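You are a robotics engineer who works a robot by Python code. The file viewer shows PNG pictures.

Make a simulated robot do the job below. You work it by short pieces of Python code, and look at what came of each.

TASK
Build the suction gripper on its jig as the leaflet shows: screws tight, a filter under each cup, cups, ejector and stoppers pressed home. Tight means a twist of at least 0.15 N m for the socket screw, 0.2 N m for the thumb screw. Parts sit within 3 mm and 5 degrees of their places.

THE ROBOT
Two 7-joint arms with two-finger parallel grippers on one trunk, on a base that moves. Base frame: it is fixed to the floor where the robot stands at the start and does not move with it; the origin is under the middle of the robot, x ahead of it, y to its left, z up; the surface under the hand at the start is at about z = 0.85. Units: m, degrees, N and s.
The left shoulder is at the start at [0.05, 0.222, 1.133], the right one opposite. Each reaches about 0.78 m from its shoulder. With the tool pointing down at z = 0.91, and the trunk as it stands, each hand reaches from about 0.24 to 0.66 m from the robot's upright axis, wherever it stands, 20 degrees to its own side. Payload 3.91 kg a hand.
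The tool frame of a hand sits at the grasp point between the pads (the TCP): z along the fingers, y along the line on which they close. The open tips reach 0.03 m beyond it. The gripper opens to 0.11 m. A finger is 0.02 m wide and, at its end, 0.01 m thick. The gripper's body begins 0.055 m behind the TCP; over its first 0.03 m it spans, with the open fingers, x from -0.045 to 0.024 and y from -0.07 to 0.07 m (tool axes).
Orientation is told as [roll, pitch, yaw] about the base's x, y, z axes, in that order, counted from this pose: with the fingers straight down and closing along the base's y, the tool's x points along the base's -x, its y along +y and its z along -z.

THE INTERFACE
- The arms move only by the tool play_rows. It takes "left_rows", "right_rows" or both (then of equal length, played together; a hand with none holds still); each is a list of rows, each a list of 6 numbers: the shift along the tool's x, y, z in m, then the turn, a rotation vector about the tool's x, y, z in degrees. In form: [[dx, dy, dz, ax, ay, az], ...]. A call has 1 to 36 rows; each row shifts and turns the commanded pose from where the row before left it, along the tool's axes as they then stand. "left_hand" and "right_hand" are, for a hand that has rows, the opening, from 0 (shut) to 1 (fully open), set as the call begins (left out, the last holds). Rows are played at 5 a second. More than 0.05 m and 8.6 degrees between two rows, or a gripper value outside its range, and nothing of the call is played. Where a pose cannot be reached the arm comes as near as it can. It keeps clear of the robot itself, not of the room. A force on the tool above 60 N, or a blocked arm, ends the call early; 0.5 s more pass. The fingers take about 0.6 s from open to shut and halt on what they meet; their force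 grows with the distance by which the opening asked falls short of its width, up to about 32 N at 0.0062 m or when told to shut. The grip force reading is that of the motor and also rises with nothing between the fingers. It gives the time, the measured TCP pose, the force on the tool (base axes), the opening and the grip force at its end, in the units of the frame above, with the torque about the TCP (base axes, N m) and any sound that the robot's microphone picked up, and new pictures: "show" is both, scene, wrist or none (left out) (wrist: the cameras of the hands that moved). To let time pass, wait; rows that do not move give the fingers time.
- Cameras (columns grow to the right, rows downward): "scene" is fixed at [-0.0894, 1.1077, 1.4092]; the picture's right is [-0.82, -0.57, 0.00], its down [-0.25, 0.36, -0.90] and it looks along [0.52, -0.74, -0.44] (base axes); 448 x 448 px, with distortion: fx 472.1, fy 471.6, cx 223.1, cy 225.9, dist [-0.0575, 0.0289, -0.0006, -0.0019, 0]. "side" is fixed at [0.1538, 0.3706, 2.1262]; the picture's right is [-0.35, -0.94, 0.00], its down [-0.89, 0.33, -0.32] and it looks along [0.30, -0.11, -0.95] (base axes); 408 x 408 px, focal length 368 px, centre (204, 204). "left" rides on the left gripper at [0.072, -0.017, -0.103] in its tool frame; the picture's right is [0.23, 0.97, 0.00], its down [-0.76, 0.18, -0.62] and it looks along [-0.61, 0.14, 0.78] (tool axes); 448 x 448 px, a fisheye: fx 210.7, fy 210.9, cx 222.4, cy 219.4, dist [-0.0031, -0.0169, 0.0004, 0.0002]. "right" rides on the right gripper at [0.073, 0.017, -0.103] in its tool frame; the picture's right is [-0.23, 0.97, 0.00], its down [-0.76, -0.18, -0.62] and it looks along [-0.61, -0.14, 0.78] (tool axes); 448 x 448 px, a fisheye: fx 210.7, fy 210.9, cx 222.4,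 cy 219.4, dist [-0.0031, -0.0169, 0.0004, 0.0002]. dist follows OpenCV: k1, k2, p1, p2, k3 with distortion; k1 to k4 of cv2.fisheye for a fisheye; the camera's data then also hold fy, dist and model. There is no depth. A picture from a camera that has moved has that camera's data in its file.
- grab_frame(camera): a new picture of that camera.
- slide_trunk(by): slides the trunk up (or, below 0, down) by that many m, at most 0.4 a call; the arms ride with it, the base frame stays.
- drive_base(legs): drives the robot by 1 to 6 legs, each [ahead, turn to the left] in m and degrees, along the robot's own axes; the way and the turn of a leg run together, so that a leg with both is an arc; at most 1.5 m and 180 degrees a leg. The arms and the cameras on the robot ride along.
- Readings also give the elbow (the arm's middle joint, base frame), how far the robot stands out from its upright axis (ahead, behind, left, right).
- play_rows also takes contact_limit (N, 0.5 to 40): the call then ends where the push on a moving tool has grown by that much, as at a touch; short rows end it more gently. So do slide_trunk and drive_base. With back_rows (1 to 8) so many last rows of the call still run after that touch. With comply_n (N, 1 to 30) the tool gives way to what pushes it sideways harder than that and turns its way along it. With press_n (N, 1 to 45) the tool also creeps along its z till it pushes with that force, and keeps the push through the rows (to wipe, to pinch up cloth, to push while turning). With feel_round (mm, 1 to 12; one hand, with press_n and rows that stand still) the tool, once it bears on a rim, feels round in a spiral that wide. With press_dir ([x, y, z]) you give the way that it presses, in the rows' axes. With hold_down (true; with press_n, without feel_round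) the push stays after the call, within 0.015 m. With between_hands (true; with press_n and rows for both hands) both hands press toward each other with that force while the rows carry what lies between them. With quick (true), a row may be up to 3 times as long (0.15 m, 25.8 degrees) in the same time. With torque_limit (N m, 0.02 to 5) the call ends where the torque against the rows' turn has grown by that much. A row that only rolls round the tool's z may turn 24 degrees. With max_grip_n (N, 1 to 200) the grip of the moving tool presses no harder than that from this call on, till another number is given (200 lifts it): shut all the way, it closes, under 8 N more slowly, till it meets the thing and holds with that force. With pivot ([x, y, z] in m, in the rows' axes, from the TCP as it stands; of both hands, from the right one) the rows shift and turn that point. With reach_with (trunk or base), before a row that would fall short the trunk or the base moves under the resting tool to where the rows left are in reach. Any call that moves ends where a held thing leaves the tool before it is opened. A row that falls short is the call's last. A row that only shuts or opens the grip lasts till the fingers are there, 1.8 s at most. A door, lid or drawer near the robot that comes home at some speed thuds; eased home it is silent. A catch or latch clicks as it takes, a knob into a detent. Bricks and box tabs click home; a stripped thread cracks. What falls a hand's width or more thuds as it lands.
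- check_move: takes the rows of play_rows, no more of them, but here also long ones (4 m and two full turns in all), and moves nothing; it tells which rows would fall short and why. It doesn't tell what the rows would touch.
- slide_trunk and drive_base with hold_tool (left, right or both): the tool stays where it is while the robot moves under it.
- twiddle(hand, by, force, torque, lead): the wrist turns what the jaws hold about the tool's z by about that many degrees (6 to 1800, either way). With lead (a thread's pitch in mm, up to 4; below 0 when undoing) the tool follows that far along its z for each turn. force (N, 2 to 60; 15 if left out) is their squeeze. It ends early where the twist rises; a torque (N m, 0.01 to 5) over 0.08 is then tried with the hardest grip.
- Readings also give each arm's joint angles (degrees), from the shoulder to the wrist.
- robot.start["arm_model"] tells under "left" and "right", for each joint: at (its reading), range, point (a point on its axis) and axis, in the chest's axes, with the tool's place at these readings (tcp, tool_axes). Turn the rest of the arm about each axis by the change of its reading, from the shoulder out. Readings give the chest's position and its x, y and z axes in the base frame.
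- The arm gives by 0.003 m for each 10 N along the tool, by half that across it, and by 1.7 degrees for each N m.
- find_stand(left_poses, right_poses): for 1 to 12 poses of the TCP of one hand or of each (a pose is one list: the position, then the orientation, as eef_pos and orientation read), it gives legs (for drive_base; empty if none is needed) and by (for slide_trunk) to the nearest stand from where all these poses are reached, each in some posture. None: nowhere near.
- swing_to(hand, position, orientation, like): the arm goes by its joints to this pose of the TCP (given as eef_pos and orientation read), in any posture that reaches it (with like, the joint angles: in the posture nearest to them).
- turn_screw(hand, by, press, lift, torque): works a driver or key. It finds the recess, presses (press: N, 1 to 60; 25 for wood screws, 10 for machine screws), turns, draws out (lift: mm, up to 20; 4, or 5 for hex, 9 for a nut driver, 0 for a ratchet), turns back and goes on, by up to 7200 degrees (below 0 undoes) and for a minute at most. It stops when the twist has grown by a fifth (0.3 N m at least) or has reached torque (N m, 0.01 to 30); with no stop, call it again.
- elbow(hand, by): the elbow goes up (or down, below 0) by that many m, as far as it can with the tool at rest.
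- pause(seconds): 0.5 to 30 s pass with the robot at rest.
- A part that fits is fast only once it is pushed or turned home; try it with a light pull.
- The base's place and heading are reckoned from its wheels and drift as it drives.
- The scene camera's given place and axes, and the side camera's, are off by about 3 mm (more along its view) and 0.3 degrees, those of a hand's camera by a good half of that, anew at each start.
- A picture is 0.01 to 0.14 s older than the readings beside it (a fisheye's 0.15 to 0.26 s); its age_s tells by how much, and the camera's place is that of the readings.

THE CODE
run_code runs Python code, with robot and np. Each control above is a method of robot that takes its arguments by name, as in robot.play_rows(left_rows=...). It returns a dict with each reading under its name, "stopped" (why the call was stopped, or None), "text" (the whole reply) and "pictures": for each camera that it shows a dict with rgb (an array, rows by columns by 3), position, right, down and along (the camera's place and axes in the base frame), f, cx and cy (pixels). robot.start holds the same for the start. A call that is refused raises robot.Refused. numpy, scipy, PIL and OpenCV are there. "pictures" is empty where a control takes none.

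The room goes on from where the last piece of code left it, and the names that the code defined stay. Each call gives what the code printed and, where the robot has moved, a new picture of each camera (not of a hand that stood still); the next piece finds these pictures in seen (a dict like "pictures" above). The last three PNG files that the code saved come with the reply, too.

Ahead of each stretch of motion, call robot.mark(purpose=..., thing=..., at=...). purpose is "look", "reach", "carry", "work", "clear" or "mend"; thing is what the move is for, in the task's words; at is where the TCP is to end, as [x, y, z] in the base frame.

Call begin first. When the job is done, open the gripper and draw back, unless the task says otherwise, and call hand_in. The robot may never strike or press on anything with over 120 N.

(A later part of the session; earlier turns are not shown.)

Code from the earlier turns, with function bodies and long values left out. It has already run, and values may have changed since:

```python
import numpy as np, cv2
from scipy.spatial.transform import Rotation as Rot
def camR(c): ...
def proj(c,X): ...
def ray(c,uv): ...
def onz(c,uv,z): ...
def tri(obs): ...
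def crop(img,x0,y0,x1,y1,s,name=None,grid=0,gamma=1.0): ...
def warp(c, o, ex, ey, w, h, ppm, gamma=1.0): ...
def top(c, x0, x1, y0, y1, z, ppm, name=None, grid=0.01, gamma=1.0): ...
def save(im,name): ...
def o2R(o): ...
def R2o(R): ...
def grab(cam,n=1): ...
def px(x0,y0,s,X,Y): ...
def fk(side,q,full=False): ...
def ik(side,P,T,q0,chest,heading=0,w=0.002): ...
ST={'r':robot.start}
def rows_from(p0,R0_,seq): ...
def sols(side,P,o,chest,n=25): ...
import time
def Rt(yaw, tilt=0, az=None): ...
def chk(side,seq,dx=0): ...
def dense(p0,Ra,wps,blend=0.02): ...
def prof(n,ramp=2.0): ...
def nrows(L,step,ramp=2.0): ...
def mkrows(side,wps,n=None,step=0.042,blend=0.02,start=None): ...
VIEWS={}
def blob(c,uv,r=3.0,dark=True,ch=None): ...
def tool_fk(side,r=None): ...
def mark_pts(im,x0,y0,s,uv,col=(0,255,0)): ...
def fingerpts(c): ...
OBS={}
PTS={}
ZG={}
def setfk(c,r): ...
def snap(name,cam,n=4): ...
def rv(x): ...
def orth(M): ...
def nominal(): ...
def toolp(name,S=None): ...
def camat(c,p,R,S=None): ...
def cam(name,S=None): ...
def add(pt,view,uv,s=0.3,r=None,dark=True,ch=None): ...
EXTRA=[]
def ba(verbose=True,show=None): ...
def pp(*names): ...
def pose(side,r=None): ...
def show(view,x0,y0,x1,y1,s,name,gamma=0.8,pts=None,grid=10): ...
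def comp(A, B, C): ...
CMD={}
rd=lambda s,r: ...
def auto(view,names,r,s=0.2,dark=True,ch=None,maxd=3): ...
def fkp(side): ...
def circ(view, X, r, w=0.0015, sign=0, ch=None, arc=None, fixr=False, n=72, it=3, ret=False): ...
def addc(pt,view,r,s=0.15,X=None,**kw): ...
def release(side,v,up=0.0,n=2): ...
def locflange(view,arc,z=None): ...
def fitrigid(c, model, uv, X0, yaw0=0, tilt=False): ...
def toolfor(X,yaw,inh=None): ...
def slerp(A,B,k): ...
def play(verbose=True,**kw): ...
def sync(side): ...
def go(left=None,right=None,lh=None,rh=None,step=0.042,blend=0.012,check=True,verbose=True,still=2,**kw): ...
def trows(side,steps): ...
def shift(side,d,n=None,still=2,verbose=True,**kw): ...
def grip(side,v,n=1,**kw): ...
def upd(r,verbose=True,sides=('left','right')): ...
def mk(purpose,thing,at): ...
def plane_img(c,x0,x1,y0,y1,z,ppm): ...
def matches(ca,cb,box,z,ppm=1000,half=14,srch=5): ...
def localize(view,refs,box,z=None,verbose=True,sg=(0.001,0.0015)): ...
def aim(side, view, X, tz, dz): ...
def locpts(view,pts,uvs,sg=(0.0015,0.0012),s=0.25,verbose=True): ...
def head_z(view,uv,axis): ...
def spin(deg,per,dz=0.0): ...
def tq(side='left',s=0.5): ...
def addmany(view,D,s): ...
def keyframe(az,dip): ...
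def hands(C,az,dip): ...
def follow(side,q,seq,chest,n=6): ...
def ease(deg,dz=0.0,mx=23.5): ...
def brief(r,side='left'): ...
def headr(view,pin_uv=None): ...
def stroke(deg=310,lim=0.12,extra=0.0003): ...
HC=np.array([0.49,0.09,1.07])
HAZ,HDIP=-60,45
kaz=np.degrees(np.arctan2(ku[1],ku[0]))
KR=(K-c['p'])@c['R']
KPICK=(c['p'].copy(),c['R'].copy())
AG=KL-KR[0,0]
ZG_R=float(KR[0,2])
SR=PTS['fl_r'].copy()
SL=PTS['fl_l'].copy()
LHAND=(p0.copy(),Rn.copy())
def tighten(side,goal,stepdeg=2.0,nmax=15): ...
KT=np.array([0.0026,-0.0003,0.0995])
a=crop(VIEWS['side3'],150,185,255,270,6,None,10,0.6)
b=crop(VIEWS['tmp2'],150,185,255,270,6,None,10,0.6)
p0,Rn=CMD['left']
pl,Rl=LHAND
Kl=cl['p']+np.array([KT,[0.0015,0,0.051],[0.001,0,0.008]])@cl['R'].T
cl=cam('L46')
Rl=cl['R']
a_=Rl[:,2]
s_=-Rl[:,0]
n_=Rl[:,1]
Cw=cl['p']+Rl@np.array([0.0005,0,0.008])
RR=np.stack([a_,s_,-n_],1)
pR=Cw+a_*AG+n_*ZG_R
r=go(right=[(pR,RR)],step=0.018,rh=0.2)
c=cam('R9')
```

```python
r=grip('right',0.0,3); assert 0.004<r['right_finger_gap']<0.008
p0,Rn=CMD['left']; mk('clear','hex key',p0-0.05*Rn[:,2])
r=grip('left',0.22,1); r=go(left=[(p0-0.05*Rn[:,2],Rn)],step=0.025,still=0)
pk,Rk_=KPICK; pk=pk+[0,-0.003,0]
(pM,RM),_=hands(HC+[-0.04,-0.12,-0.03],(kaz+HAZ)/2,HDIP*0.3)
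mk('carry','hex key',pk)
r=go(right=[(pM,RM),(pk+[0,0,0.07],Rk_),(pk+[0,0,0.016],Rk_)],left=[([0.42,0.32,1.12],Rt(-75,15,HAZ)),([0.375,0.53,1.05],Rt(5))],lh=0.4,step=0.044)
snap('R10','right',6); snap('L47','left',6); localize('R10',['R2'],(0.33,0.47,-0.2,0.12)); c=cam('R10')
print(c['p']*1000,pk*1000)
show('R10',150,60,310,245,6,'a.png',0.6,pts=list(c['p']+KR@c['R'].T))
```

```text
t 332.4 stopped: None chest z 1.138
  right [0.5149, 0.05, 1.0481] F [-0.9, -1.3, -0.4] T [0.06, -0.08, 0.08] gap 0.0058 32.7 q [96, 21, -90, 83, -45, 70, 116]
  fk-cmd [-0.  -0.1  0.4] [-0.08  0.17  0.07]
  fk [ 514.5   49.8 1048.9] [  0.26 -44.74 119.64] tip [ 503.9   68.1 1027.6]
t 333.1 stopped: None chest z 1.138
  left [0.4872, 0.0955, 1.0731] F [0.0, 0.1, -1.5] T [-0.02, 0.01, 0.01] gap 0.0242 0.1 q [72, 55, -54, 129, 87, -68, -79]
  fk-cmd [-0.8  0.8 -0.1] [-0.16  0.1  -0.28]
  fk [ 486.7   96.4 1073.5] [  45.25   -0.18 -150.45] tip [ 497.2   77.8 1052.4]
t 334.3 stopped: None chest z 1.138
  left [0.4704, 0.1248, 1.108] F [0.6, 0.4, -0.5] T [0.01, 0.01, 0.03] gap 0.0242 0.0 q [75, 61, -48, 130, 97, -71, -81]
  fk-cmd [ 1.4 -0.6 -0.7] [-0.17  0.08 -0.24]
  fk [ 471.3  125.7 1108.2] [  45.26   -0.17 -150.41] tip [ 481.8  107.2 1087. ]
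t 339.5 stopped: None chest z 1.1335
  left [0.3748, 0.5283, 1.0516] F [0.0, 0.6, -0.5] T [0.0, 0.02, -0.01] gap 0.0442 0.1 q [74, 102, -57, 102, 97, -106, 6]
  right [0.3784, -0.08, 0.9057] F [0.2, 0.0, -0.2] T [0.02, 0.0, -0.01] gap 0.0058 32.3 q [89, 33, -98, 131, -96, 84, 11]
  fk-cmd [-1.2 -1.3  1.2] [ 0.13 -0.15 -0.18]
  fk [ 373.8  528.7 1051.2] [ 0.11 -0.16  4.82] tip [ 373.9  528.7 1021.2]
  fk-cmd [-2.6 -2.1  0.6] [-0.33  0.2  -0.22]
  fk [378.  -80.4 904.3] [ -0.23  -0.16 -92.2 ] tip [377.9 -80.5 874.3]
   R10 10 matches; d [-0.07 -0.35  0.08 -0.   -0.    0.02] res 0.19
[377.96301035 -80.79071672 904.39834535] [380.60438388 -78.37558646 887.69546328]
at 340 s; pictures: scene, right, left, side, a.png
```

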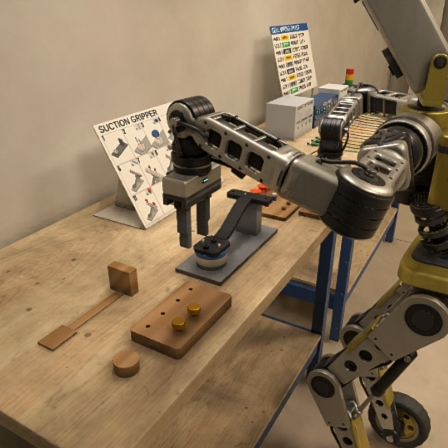

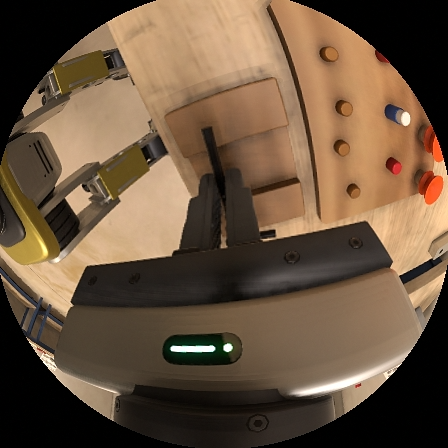

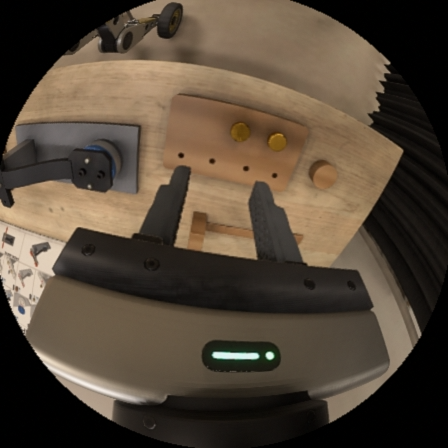

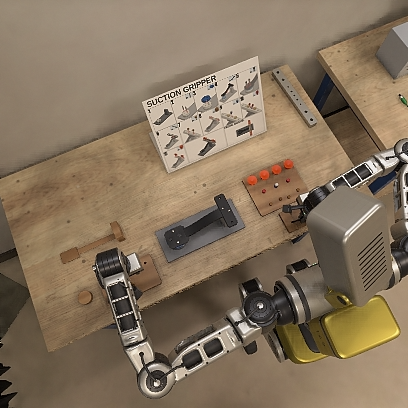

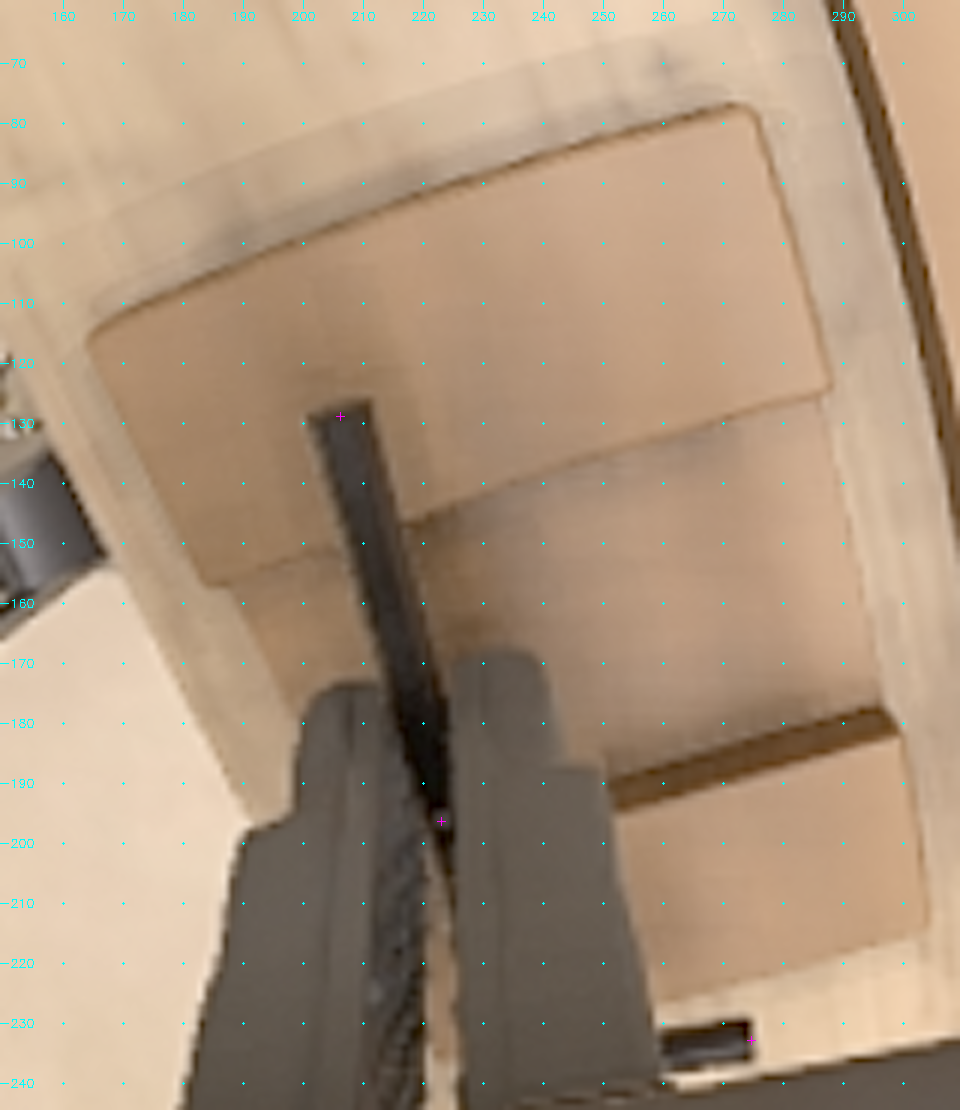

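```python
d=pk-c['p']
r=play(right_rows=trows('right',[[d[0]*0.5,d[1]*0.5+0.0005,-0.004],[d[0]*0.5,d[1]*0.5+0.0005,-0.004],[0,0,-0.004],[0,0,-0.002],[0,0,-0.002],[0,0,-0.002]]),contact_limit=2.5)
p0,Rn=CMD['right']; mk('clear','hex key',p0+[0,0,0.06]); r=grip('right',0.2,1)
barc=PTS['bar4'].copy(); bd=PTS['bar0']-PTS['bar8']; by=np.degrees(np.arctan2(bd[1],bd[0])); bu=np.array([np.cos(np.radians(by)),np.sin(np.radians(by)),0]); print(barc,by)
PHI=50; Rb=Rt(by-180,PHI,by); Tb=barc-bu*0.0145; Tb[2]=0.8795
mk('reach','bar',Tb)
r=go(right=[(p0+[0,0,0.07],Rn),([0.55,-0.23,1.0],Rt(-135,22,by)),(Tb-bu*0.06+[0,0,0.075],Rb),(Tb-bu*0.02+[0,0,0.04],Rb)],step=0.044)
snap('R11','right',6); show('R11',150,20,300,245,5,'a.png',0.9)
snap('tmp','scene',6); snap('side4','side',8); show('tmp',295,190,345,222,14,'b.png',0.7,pts=['ktip','kend'])
print(ST['r']['right_elbow'])
```

```text
t 341.4 stopped: stopped in row 6 (right hand): the force on the tool changed by as much as was asked; the commanded pose now lies on the row's line, as far along as the tool got chest z 1.1334
  right [0.3828, -0.0748, 0.8864] F [1.0, -0.1, 1.1] T [-0.07, 0.01, 0.02] gap 0.0058 32.1 q [87, 32, -100, 129, -99, 83, 11]
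  fk-cmd [0. 0. 0.] [-0.21  0.12 -0.04]
  fk [382.  -75.1 887. ] [ -0.21  -0.14 -92.08] tip [381.9 -75.2 857. ]
t 342.0 stopped: None chest z 1.1335
  right [0.3828, -0.0749, 0.8864] F [0.0, 1.3, 0.2] T [-0.03, 0.01, 0.01] gap 0.0217 0.1 q [87, 32, -100, 129, -99, 83, 11]
  fk-cmd [ 0.2 -0.4  0.1] [-0.25  0.07 -0.03]
  fk [382.2 -75.6 887.1] [ -0.19  -0.24 -92.08] tip [382.1 -75.7 857.1]
[ 0.85905751 -0.27308588  0.87132402] 7.837246407813794
t 346.1 stopped: None chest z 1.1353
  right [0.8245, -0.2778, 0.921] F [0.3, 1.1, 0.0] T [0.02, 0.0, -0.01] gap 0.0217 0.0 q [78, 32, -84, 49, -110, 34, 17]
  fk-cmd [ 1.4 -0.   1.1] [ 0.   -0.02 -0.1 ]
  fk [ 826.3 -277.8  920.6] [  -0.     50.02 -172.26] tip [ 849.1 -274.7  901.4]
[0.4014, -0.3638, 1.0839]
at 346 s; pictures: scene, right, side, a.png, b.png
```

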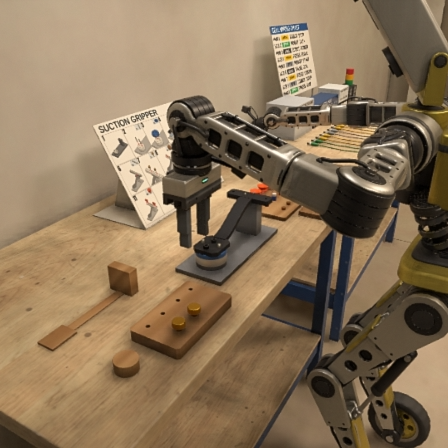

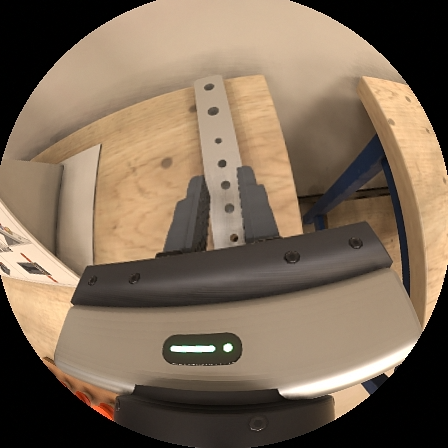

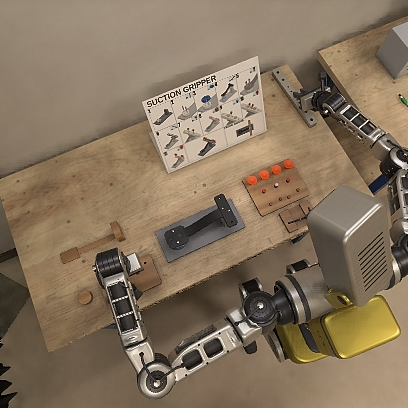

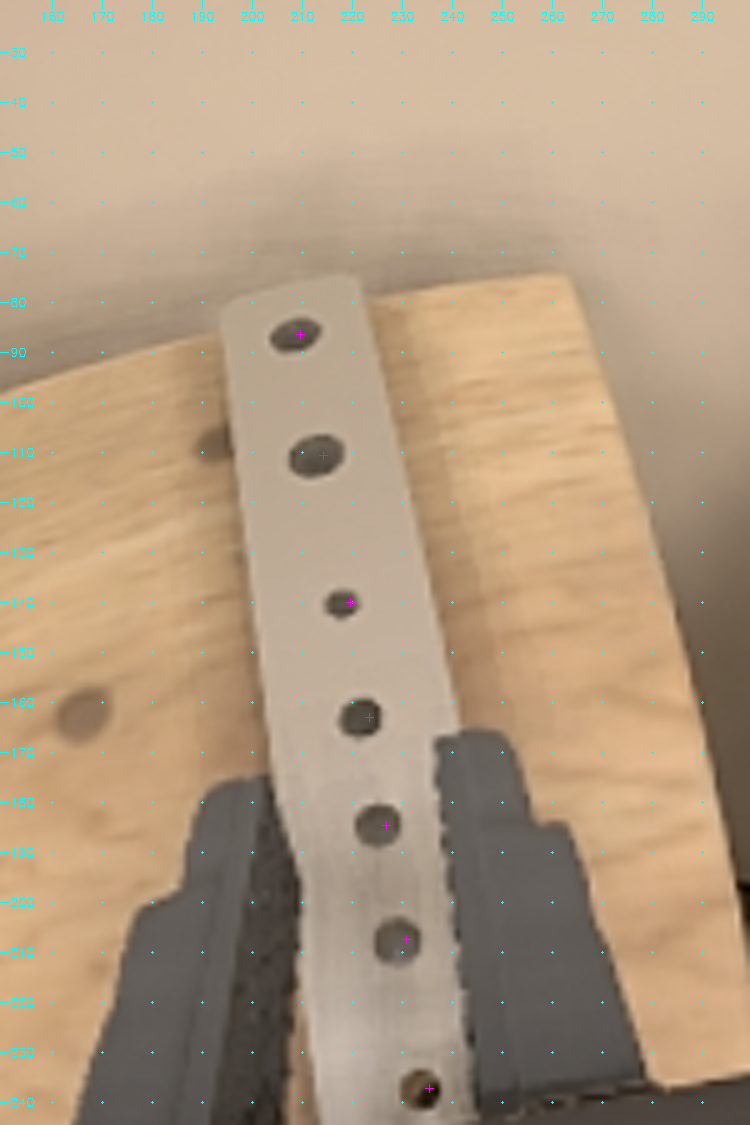

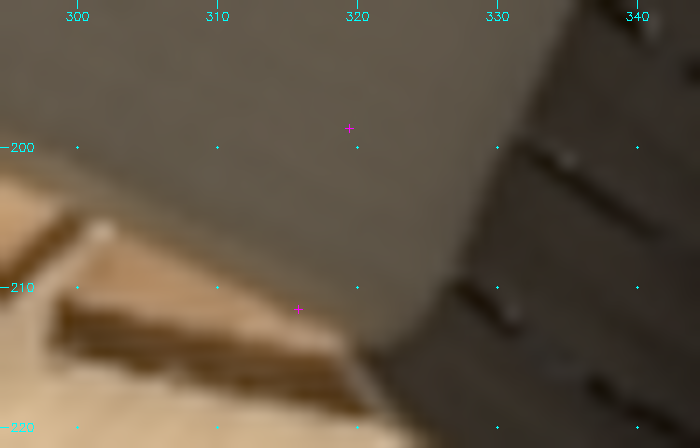

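```python
for i in range(7):
    r_={0:0.0062,1:0.0062,2:0.003,6:0.003}.get(i,0.004)
    addc('bar%d'%i,'R11',r_,sign=1,w=0.002,X=PTS['bar%d'%i]+[0,0.001,0])
a=show('L46',20,45,125,200,6,None,0.6); save(a,'a.png')
a=show('R8',160,135,250,180,14,None,0.6); save(a,'b.png')
a=show('side4',272,195,322,235,12,None,0.7,pts=['ktip','kend']); b=show('side4',205,185,245,225,12,None,0.7); save(np.hstack([a,b]),'c.png')
```

```text
R11 bar0 [ 983.1 -254.9  871.3] moved [-0.12  0.12] r 5.93 e 0.07
   R11 bar1 [ 943.3 -260.4  871.3] moved [0.07 0.42] r 6.01 e 0.09
   R11 bar2 [ 904.7 -265.7  871.3] moved [-0.2   0.53] r 3.17 e 0.11
   R11 bar3 [ 879.9 -269.   871.3] moved [-0.07  0.57] r 3.88 e 0.11
   R11 bar4 [ 859.  -271.7  871.3] moved [-0.05  0.34] r 4.07 e 0.08
   R11 bar5 [ 838.1 -274.7  871.3] moved [-0.46  0.42] r 4.10 e 0.08
   R11 bar6 [ 813.3 -278.   871.3] moved [-0.25  0.39] r 3.36 e 0.05
at 346 s; pictures: a.png, b.png, c.png
```

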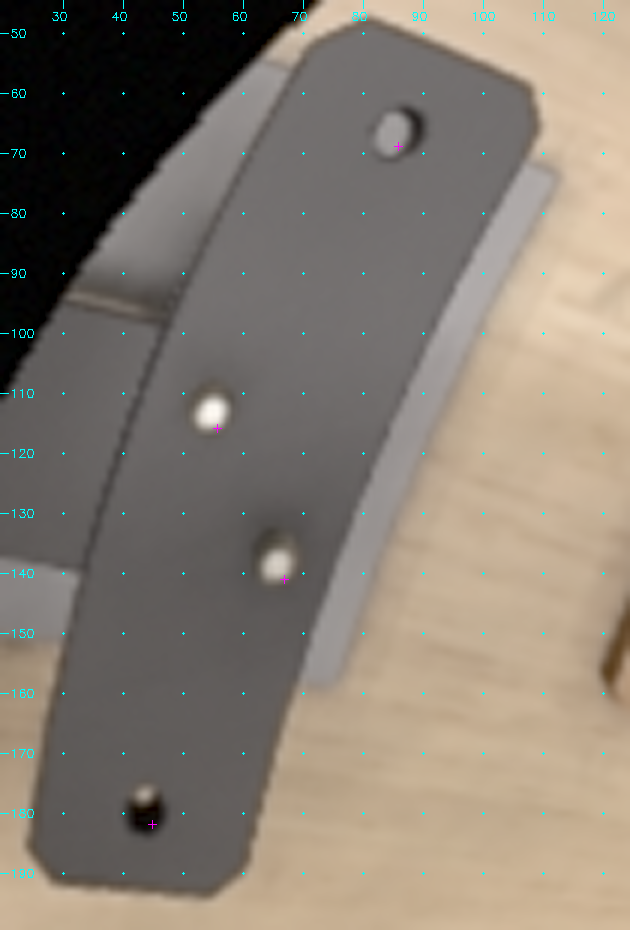

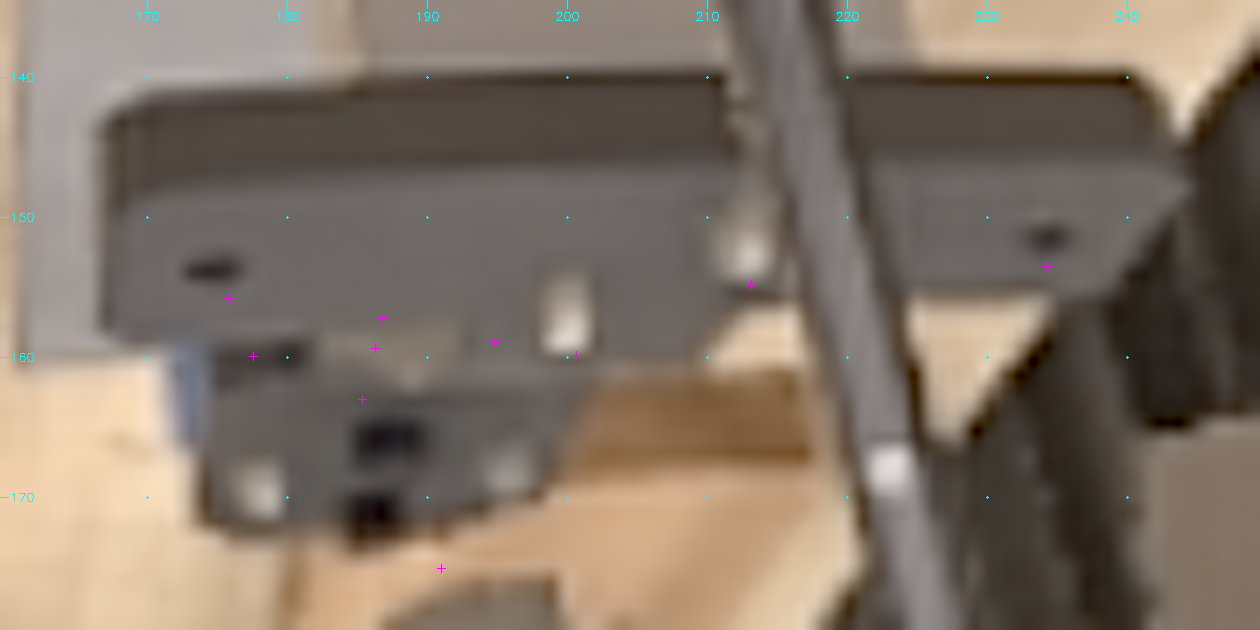

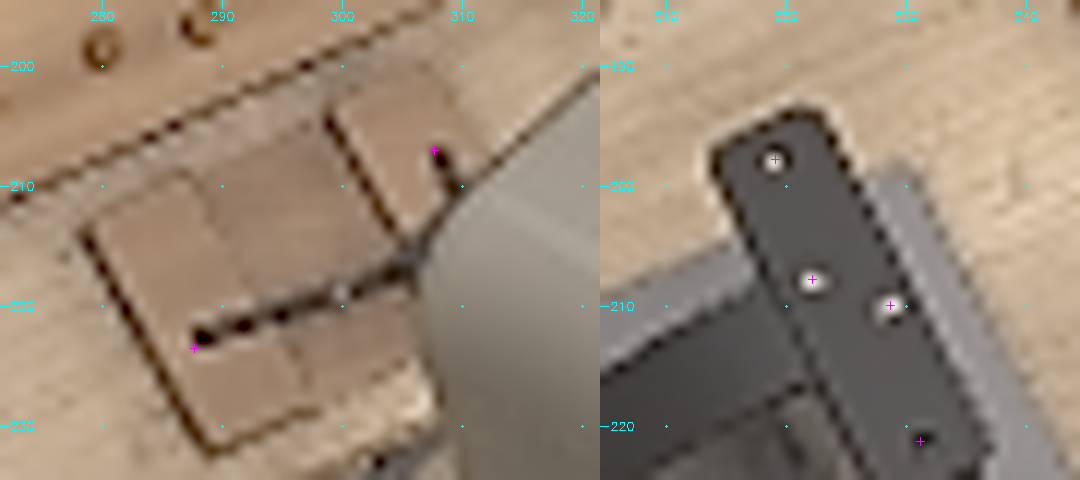

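```python
addmany('L46',dict(J_far=(85.8,66.6),J_near=(43.6,179.6),Jp1=(54.8,113.4),Jp2=(65.6,138.9)),0.25)
addmany('R8',dict(J_far=(174.6,153.8),J_near=(234.3,151.4),Jp1=(199.9,158.6),Jp2=(212.9,153.2)),0.3)
addmany('R8',dict(pt_far=(178.4,170.5),pt_near=(195.8,168.8)),0.5)
c=cam('L46'); d0=np.array([0,0])
for k in ('f1','f3','st1','st2'): pass
add('ej','L46',(196.6,137.4),0.35); add('st2','L46',(209.8,144.2),0.35); add('f3','L46',(184.5,166.7),0.4); add('f4','L46',(201.6,166.7),0.4)
for k in ('c1','c2','c3'): addc(k,'L46',0.0165,sign=-1,ch=[1,-0.5,-0.5],w=0.003,s=0.3,arc=[(-60,60),(200,300)])
add('pt_far','L42',(243.7,147.7),0.25); add('pt_near','L42',(206.9,129.2),0.25); add('pt_far','side3',(172.5,230.6),0.3); add('pt_near','side3',(177.4,241.7),0.3)
add('pt_near','scene4',(218.6,243.6),0.4); add('pt_near','L32',(49.1,184.8),0.3); add('pt_far','L32',(60.2,226.4),0.4); ZG.update(pt_far='pt',pt_near='pt')
addmany('L32',dict(scr1=(222.6,179.2),pin1base=blob(VIEWS['L32'],(325,200),5),pin2base=blob(VIEWS['L32'],(358,210),4.5)),0.3)
add('pt_far','L35',(202.6,158.4),0.3); add('pt_near','L34',(241.8,152.2),0.3)
for v_ in ('L35','L34'): OBS['pt_far'].pop(v_,None); OBS['pt_near'].pop(v_,None)
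EXTRA.append(lambda P,S:(np.linalg.norm(P['J_far']-P['J_near'])-np.linalg.norm(P['bar2']-P['bar6']))/0.00015)
t=time.time(); ba(show=['R8','L46','L38','R11','side3','L42','L32']); print(time.time()-t); pp('J','bar','pt','fl_c')
JC=(PTS['J_far']+PTS['J_near'])/2; jd=PTS['J_far']-PTS['J_near']; jy=np.degrees(np.arctan2(jd[1],jd[0])); print(JC*1000,jy,(PTS['Jp1']+PTS['Jp2'])*500,np.linalg.norm((JC-PTS['fl_c'])[:2]),np.degrees(np.arctan2(*(JC-PTS['fl_c'])[1::-1])))
```

```text
L46 c1 [573.3  31.4 890. ] moved [0.92 1.52] r 17.46 e 0.08
   L46 c2 [577.5 -18.1 890. ] moved [0.61 1.68] r 17.31 e 0.14
   L46 c3 [581.6 -67.7 890. ] moved [0.77 1.95] r 17.32 e 0.11
  L32 rms 0.17 d [-0.24  0.9  -0.9   0.01 -0.    0.  ] []
  L38 rms 0.16 d [ 0.83  0.41  0.45 -0.02 -0.03  0.02] []
  L42 rms 0.09 d [ 0.5  -0.42  0.01 -0.01 -0.01 -0.  ] []
  L46 rms 0.17 d [-0.4  -0.92  0.57 -0.05  0.02  0.03] []
  R11 rms 0.02 d [-0.11 -0.59 -0.18 -0.   -0.01  0.01] []
  R8 rms 0.19 d [-0.18  0.07 -0.07  0.01  0.01  0.01] []
  side3 rms 0.16 d [0. 0. 0. 0. 0. 0.] []
he_left [-1.18  0.77  2.08 -3.3  -2.39  2.71]
he_right [-3.39 -0.82  1.02  1.01 -4.25 -1.02]
scene [-6.61  2.56  3.19  1.49 -0.54 -2.05]
side [-0.66 -2.78 -1.46  1.31  0.74 -0.26]
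e [0.89]
b_0 [-1.94  0.01  0.73]
16.418548583984375
fl_c [464.7 357.  889.1]
bar0 [ 981.9 -255.8  872. ]
bar1 [ 942.3 -261.2  872. ]
bar2 [ 904.  -266.5  872. ]
bar3 [ 879.4 -269.7  872. ]
bar4 [ 858.6 -272.5  872. ]
bar5 [ 837.9 -275.4  872. ]
bar6 [ 813.3 -278.7  872. ]
bar7 [ 774.3 -284.5  872. ]
bar8 [ 734.7 -289.6  872. ]
J_far [525.4 177.9 965. ]
J_near [434.2 170.2 965. ]
Jp1 [486.9 182.4 971.7]
Jp2 [472.2 165.  971.7]
pt_far [484.7 359.7 916.4]
pt_near [443.  356.4 916.5]
[479.79804596 174.04125981 965.00491622] 4.857982174517651 [479.5286392  173.70172704 971.71728166] 0.1836259834624596 -85.29239609400321
at 346 s; pictures: none, as the robot has not moved
```

```python
barc=PTS['bar4'].copy(); bd=PTS['bar0']-PTS['bar8']; by=np.degrees(np.arctan2(bd[1],bd[0])); bu=np.array([np.cos(np.radians(by)),np.sin(np.radians(by)),0])
Rb=Rt(by-180,PHI,by); Tb=barc-bu*0.0145; Tb[2]=0.8805
dv=toolp('R11')[0]-VIEWS['R11']['fp']
r=go(right=[(Tb-dv-bu*0.008+[0,0,0.022],Rb),(Tb-dv,Rb)],rh=0.55,step=0.012,still=1,blend=0.004)
print(Tb*1000)
r=grip('right',0.0,3)
snap('R12','right',6); show('R12',150,40,300,245,5,'a.png',0.9)
```

```text
t 347.6 stopped: None chest z 1.1353
  right [0.8425, -0.2746, 0.8812] F [0.6, 0.4, -0.3] T [0.05, 0.0, -0.01] gap 0.0607 0.0 q [74, 22, -80, 30, -101, 29, 1]
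  fk-cmd [ 0.9 -0.  -0.3] [ 0.01 -0.06  0.  ]
  fk [ 845.3 -273.9  880.3] [   0.     50.06 -172.21] tip [ 868.1 -270.8  861.1]
[ 844.27369563 -274.44728706  880.5       ]
t 348.8 stopped: None chest z 1.1353
  right [0.8446, -0.273, 0.8803] F [-0.4, 0.4, 0.5] T [-0.03, -0.03, -0.07] gap 0.0338 31.7 q [74, 22, -80, 31, -102, 29, 2]
  fk-cmd [-0.4  0.2  0.3] [ 0.01 -0.09  0.03]
  fk [ 844.5 -273.7  880.8] [  -0.     50.11 -172.19] tip [ 867.4 -270.5  861.6]
at 349 s; pictures: scene, right, side, a.png
```

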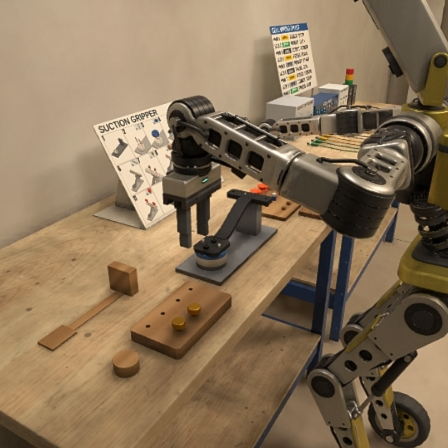

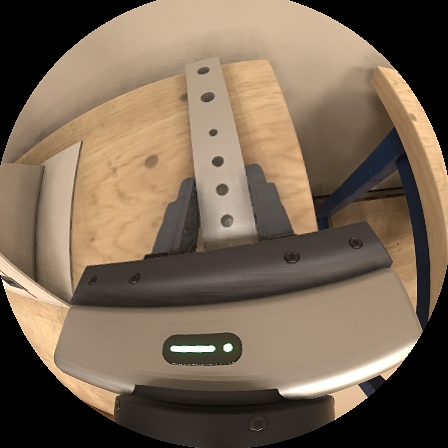

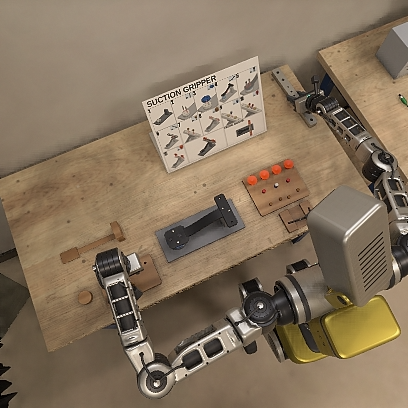

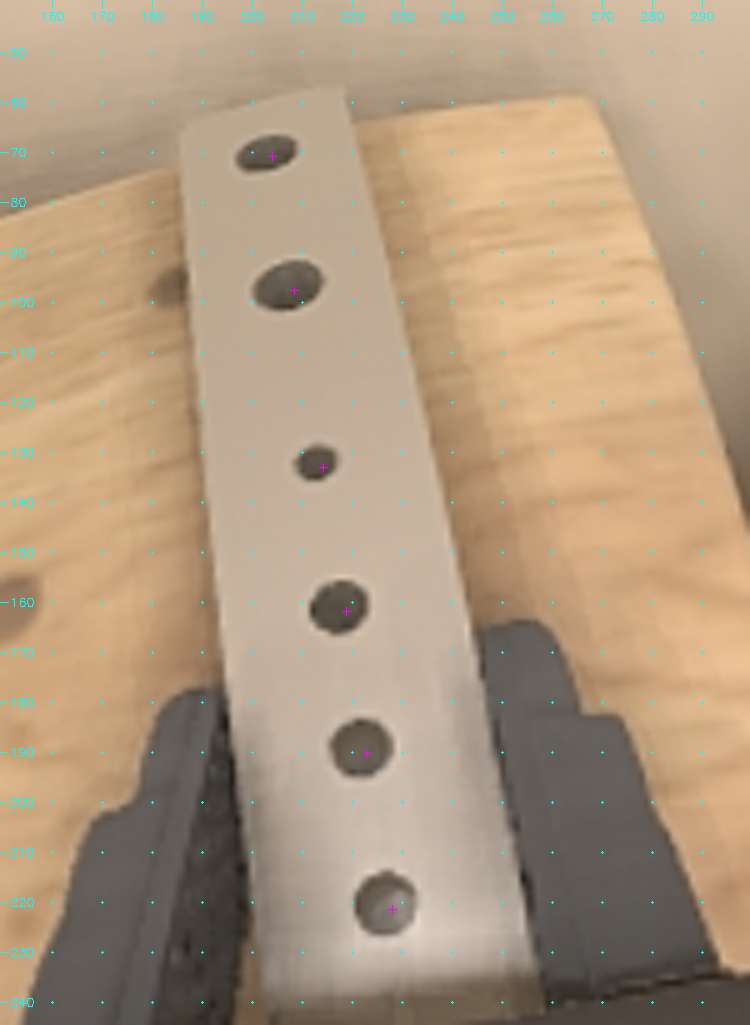

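```python
BS=np.array([0.1248,0.0848,0.0458,0.021,0,-0.021,-0.0458,-0.0848,-0.1248]); BM=np.stack([BS,0*BS,0*BS],1); BRAD=[0.006,0.006,0.0032,0.004,0.004,0.004,0.0032,0.006,0.006]
def barfit(view,X0,Rm0,idx,tilt=False):
    c=cam(view); uv=[]
    for i in idx:
        X,r_,e=circ(c,X0+Rm0@BM[i],BRAD[i],sign=1,w=0.002); uv.append(proj(c,X)[0])
    uv=np.array(uv); X,Rm,e=fitrigid(c,BM[idx],uv,X0,np.degrees(np.arctan2(Rm0[1,0],Rm0[0,0])),tilt)
    print('  bar',(X*1000).round(2),Rot.from_matrix(Rm).as_euler('xyz',degrees=True).round(2),'rms %.2f'%e); return X,Rm,uv
X,Rm,uvB=barfit('R12',barc+[0,0.0008,0],rv([0,0,np.radians(by)]),list(range(6))); c=cam('R12')
INH=(c['R'].T@(X-c['p']),c['R'].T@Rm); print(INH[0]*1000)
BH=0.0232
tp,tR=toolfor(JC+[0,0,BH+0.0067+0.015],jy); print(tp,R2o(tR))
p0,Rn=CMD['right']; mk('carry','bar',tp-[0,0,0.0217])
r=go(right=[(p0+[-0.012,0,0.045],Rn),([0.58,-0.28,1.04],Rn),([0.5,-0.05,1.06],tR),(tp+[0,-0.005,0.03],tR),(tp,tR)],step=0.034,blend=0.015)
snap('R13','right',6); snap('side5','side',6); snap('scene5','scene',6)
c=cam('R13'); print((proj(c,c['p']+c['R']@INH[0]+BM[:6]@(c['R']@INH[1]).T)-uvB).round(2))
show('R13',100,30,330,250,5,'a.png',0.7,pts=['J_far','J_near','Jp1','Jp2','pt_far','pt_near','fl_c']+list(c['p']+c['R']@INH[0]+BM[:6]@(c['R']@INH[1]).T))
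```

```text
bar [ 859.33 -271.73  872.14] [0.   0.   7.81] rms 0.04
[ 2.91210781  0.08651655 16.99578477]
[0.46493688 0.17286383 1.01857116] [-5.88610445e-04  5.01062513e+01 -1.75138135e+02]
t 354.9 stopped: None chest z 1.1357
  right [0.4665, 0.1719, 1.0178] F [-0.1, 0.3, -4.9] T [0.02, 0.07, 0.01] gap 0.0338 32.4 q [100, -18, -95, 96, -128, 98, 109]
  fk-cmd [ 0.4  0.3 -0. ] [0.33 0.11 0.39]
  fk [ 465.3  173.2 1018.5] [  -0.53   50.02 -175.16] tip [488.2 175.4 999.2]
[[-0.01 -0.09]
 [-0.01  0.06]
 [-0.01  0.05]
 [ 0.04 -0.02]
 [ 0.   -0.04]
 [-0.02  0.01]]
at 355 s; pictures: scene, right, side, a.png
```

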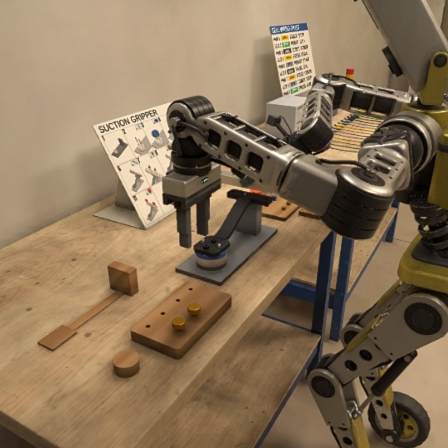

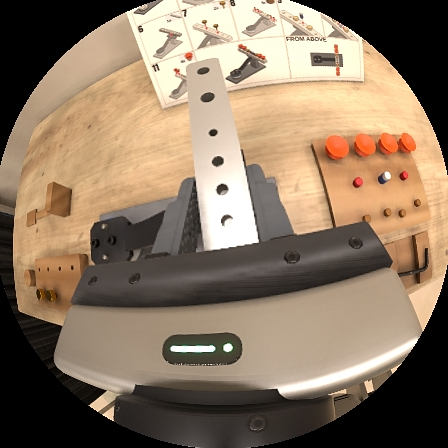

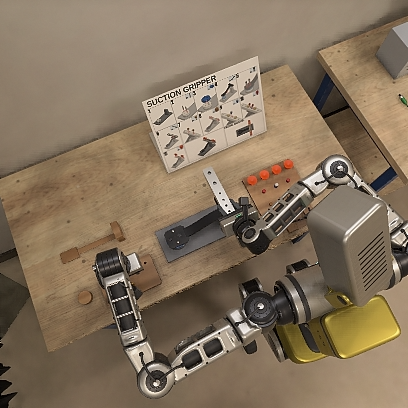

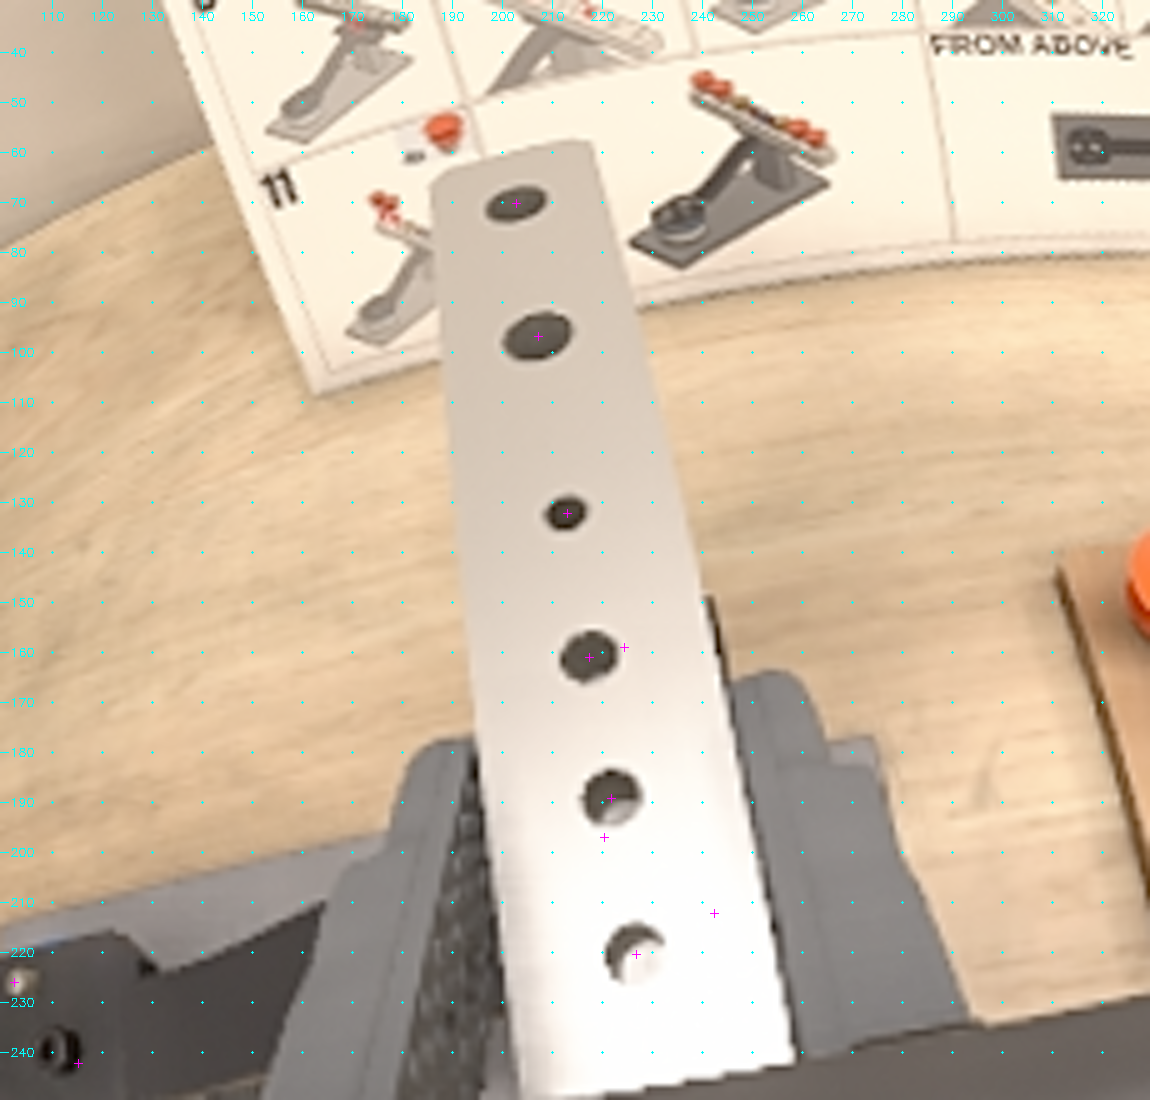

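```python
a=show('R13',310,125,430,230,8,None,0.9); b=show('R13',80,205,150,275,12,None,0.5,pts=['pt_far','pt_near',SR,SL]); save(np.hstack([a,b]),'a.png')
```

```text
at 355 s; pictures: a.png
```

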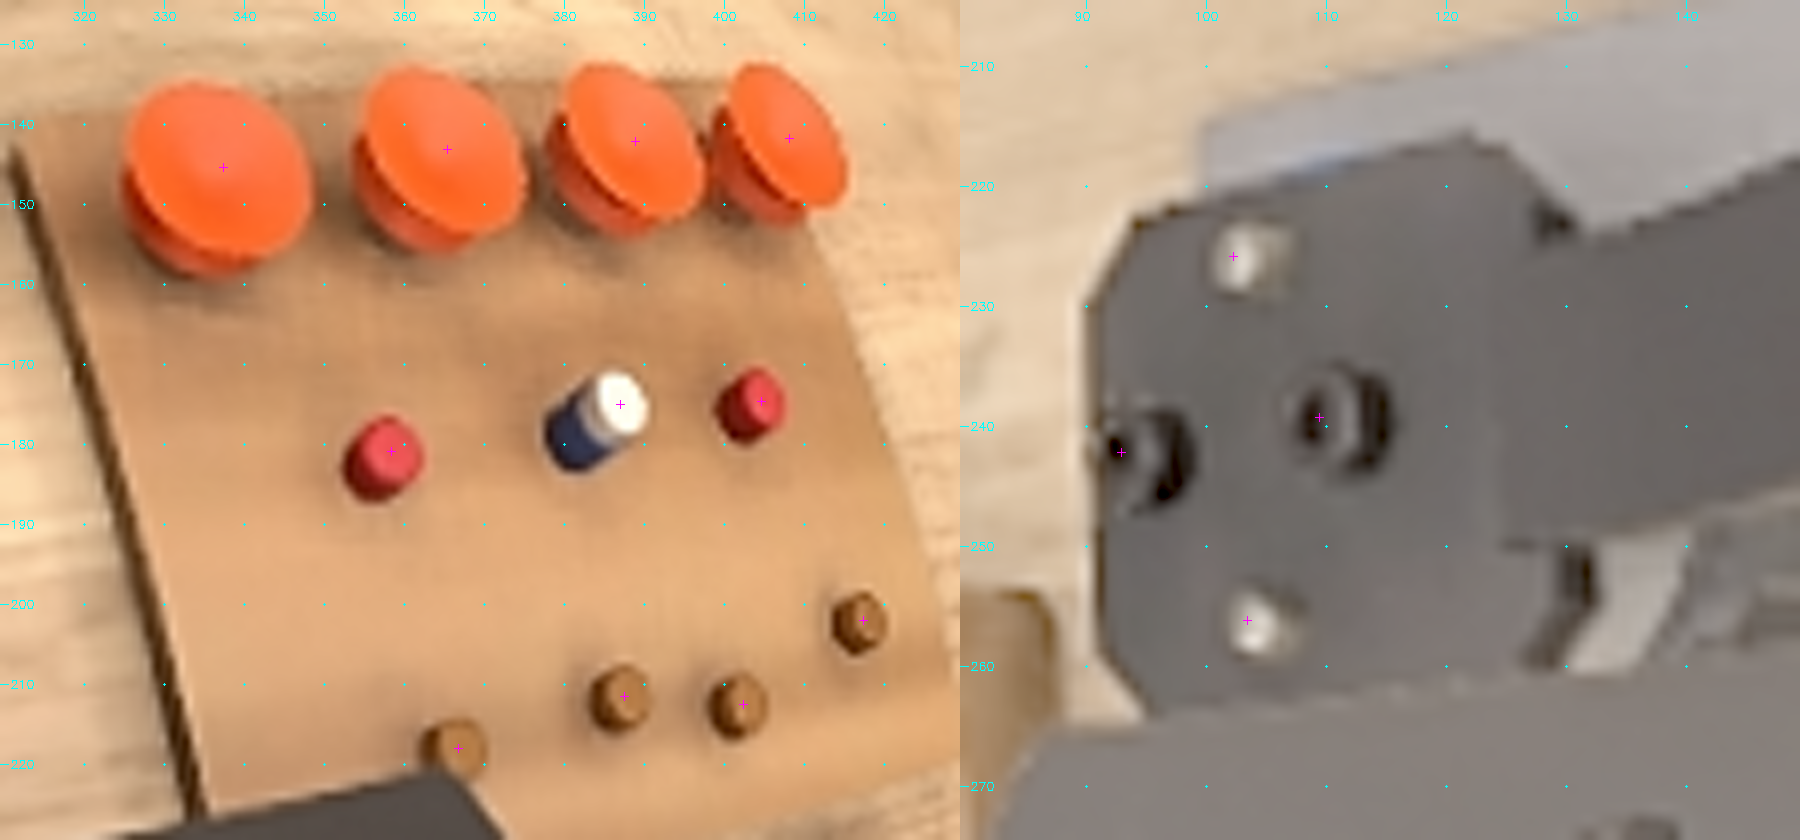

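```python
RN=['pt_far','pt_near','st1','st2','ej','f2','f3','f4']; RU=[(102.6,226.1),(103.8,256.5),(358.3,181),(404.6,174.8),(386.9,174.9),(387.8,211.6),(402.5,212.6),(417.5,202)]
p,R=locpts('R13',RN,RU); X=p+R@INH[0]; print(X*1000,Rot.from_matrix(R@INH[1]).as_euler('xyz',degrees=True),JC*1000,jy)
def transfer(va,vb,pts,half=7,srch=4):
    # pixel places in view vb of points whose pixels are known in view va (same camera, small move)
    A=np.asarray(VIEWS[va]['rgb'],np.float32); B=np.asarray(VIEWS[vb]['rgb'],np.float32); ca,cb=cam(va),cam(vb); out=[]
    for X,ua in pts:
        X=PTS[X] if isinstance(X,str) else X; Xa=onz(ca,ua,X[2])[0]; ub=proj(cb,Xa)[0]
        I,J=np.meshgrid(np.arange(-half,half+0.1,0.5),np.arange(-half,half+0.1,0.5)); g=np.stack([ub[0]+I.ravel(),ub[1]+J.ravel()],1)
        s=proj(ca,onz(cb,g,X[2])).astype(np.float32); T=cv2.remap(A,s[:,0].reshape(I.shape),s[:,1].reshape(I.shape),cv2.INTER_CUBIC)
        I,J=np.meshgrid(np.arange(-half-srch,half+srch+0.1,0.5),np.arange(-half-srch,half+srch+0.1,0.5))
        S=cv2.remap(B,(ub[0]+I).astype(np.float32),(ub[1]+J).astype(np.float32),cv2.INTER_CUBIC); r=cv2.matchTemplate(S,T,cv2.TM_CCOEFF_NORMED)
        b,a=np.unravel_index(r[1:-1,1:-1].argmax(),(r.shape[0]-2,r.shape[1]-2)); a+=1;b+=1
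        dx=0.5*(r[b,a-1]-r[b,a+1])/(r[b,a-1]-2*r[b,a]+r[b,a+1]); dy=0.5*(r[b-1,a]-r[b+1,a])/(r[b-1,a]-2*r[b,a]+r[b+1,a])
        out.append((ub[0]+(a+dx)*0.5-srch,ub[1]+(b+dy)*0.5-srch,r[b,a]))
    return np.array(out)
tp2,tR2=toolfor(JC+[0,0,BH+0.0067+0.003],jy); pc_,Rc_=CMD['right']
r=go(right=[(pc_+(tp2-p)*[0.8,0.8,1],slerp(np.eye(3),tR2@R.T,0.8)@Rc_)],step=0.006)
snap('R14','right',6); U=transfer('R13','R14',list(zip(RN,RU))); print(U[:,2].round(2))
p,R=locpts('R14',RN,U[:,:2]); X=p+R@INH[0]; print(X*1000,Rot.from_matrix(R@INH[1]).as_euler('xyz',degrees=True),'err',(JC-X)*1000)
show('R14',170,110,290,250,7,'a.png',0.8,pts=['J_far','Jp1','Jp2'])
```

```text
R13 d [ 0.2   0.29  0.34  0.02 -0.   -0.04] res px [-0.   0.  -0.  -0.1  0.2 -0.   0.1 -0.1  0.1  0.2 -0.2  0.  -0.1 -0.1
 -0.1  0.1]
[ 480.36444287  174.80215705 1010.1724101 ] [0.35975457 0.07527719 5.20322346] [479.79804596 174.04125981 965.00491622] 4.857982174517651
t 356.3 stopped: None chest z 1.1357
  right [0.4661, 0.171, 1.0078] F [0.9, -0.5, -5.0] T [0.0, 0.08, 0.02] gap 0.0338 32.9 q [99, -18, -97, 96, -129, 98, 110]
  fk-cmd [ 0.7 -1.8  0.5] [0.06 0.14 0.13]
  fk [ 465.4  170.8 1006.7] [   0.18   50.01 -175.03] tip [488.3 172.7 987.4]
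[0.97 0.93 0.97 0.99 0.99 0.98 0.98 0.97]
   R14 d [-0.6   0.83  0.94  0.02 -0.01  0.02] res px [-0.2  0.1  0.  -0.1  0.2 -0.   0.1 -0.3  0.1  0.2 -0.2 -0.1 -0.1 -0.1
 -0.2  0.1]
[479.66450495 172.75437084 998.95793732] [-0.09887411  0.08203503  4.84849458] err [  0.13354101   1.28688896 -33.9530211 ]
at 356 s; pictures: scene, right, side, a.png
```

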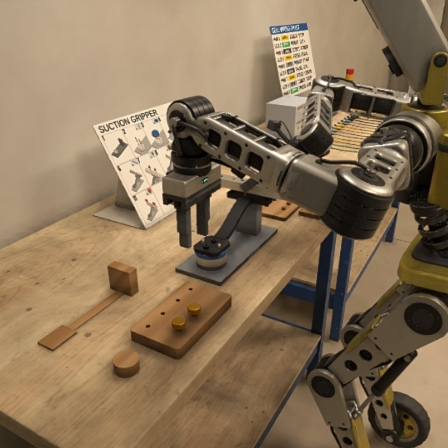

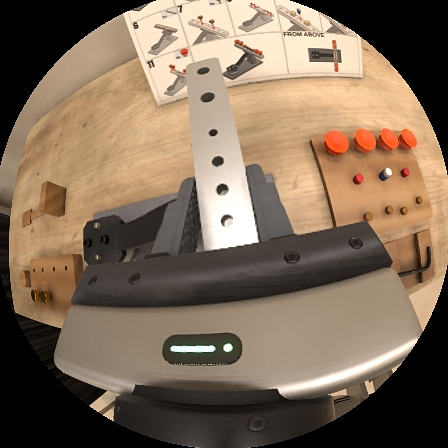

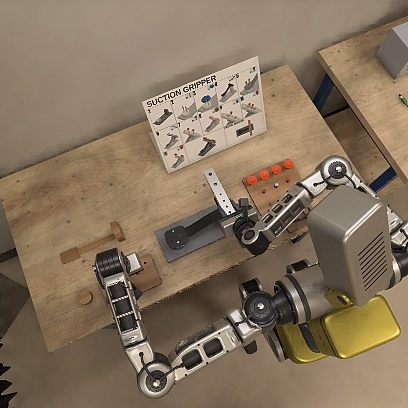

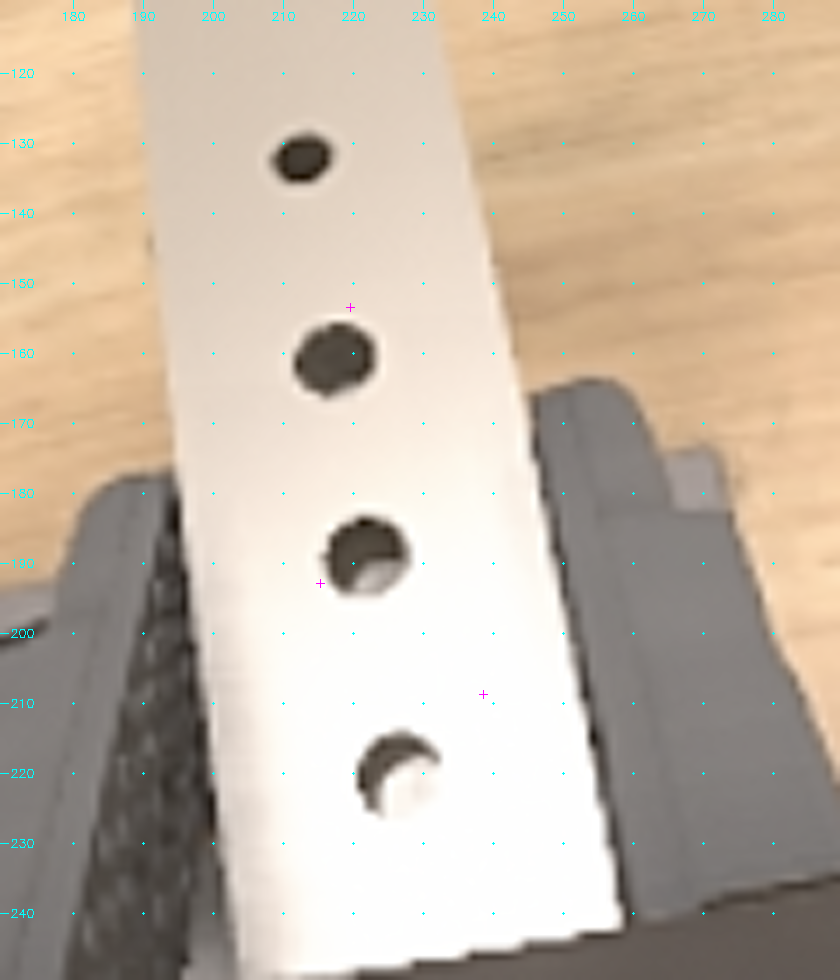

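```python
mk('work','bar',tp-[0,0,0.0217])
r=play(right_rows=trows('right',[[0.0001,0.001,-0.001]]+[[0,0,-0.002]]*7),contact_limit=4)
snap('R15','right',6); U=transfer('R13','R15',list(zip(RN,RU))); print(U[:,2].round(2))
p,R=locpts('R15',RN,U[:,:2]); X=p+R@INH[0]; print(X*1000,Rot.from_matrix(R@INH[1]).as_euler('xyz',degrees=True),'err',(JC-X)*1000)
```

```text
t 358.5 stopped: stopped in row 8 (right hand): the force on the tool changed by as much as was asked; the commanded pose now lies on the row's line, as far along as the tool got chest z 1.1357
  right [0.465, 0.1706, 0.9953] F [2.4, 1.2, -1.9] T [0.0, 0.03, -0.02] gap 0.0338 31.5 q [98, -19, -98, 96, -130, 97, 111]
  fk-cmd [0. 0. 0.] [ 0.12 -0.    0.14]
  fk [464.9 172.7 994.8] [ 6.0000e-02  5.0120e+01 -1.7507e+02] tip [487.8 174.6 975.6]
[0.95 0.89 0.97 0.98 0.98 0.97 0.97 0.96]
   R15 d [-0.61  0.19  0.95  0.02 -0.   -0.01] res px [ 0.1 -0.1 -0.1  0.2  0.2 -0.1  0.1 -0.2  0.   0.2 -0.2  0.  -0.1 -0.1
 -0.1  0.2]
[479.16503537 174.03511984 987.11374441] [-0.02158556 -0.01745391  4.87046063] err [ 6.33010593e-01  6.13996888e-03 -2.21088282e+01]
at 358 s; pictures: scene, right, side
```

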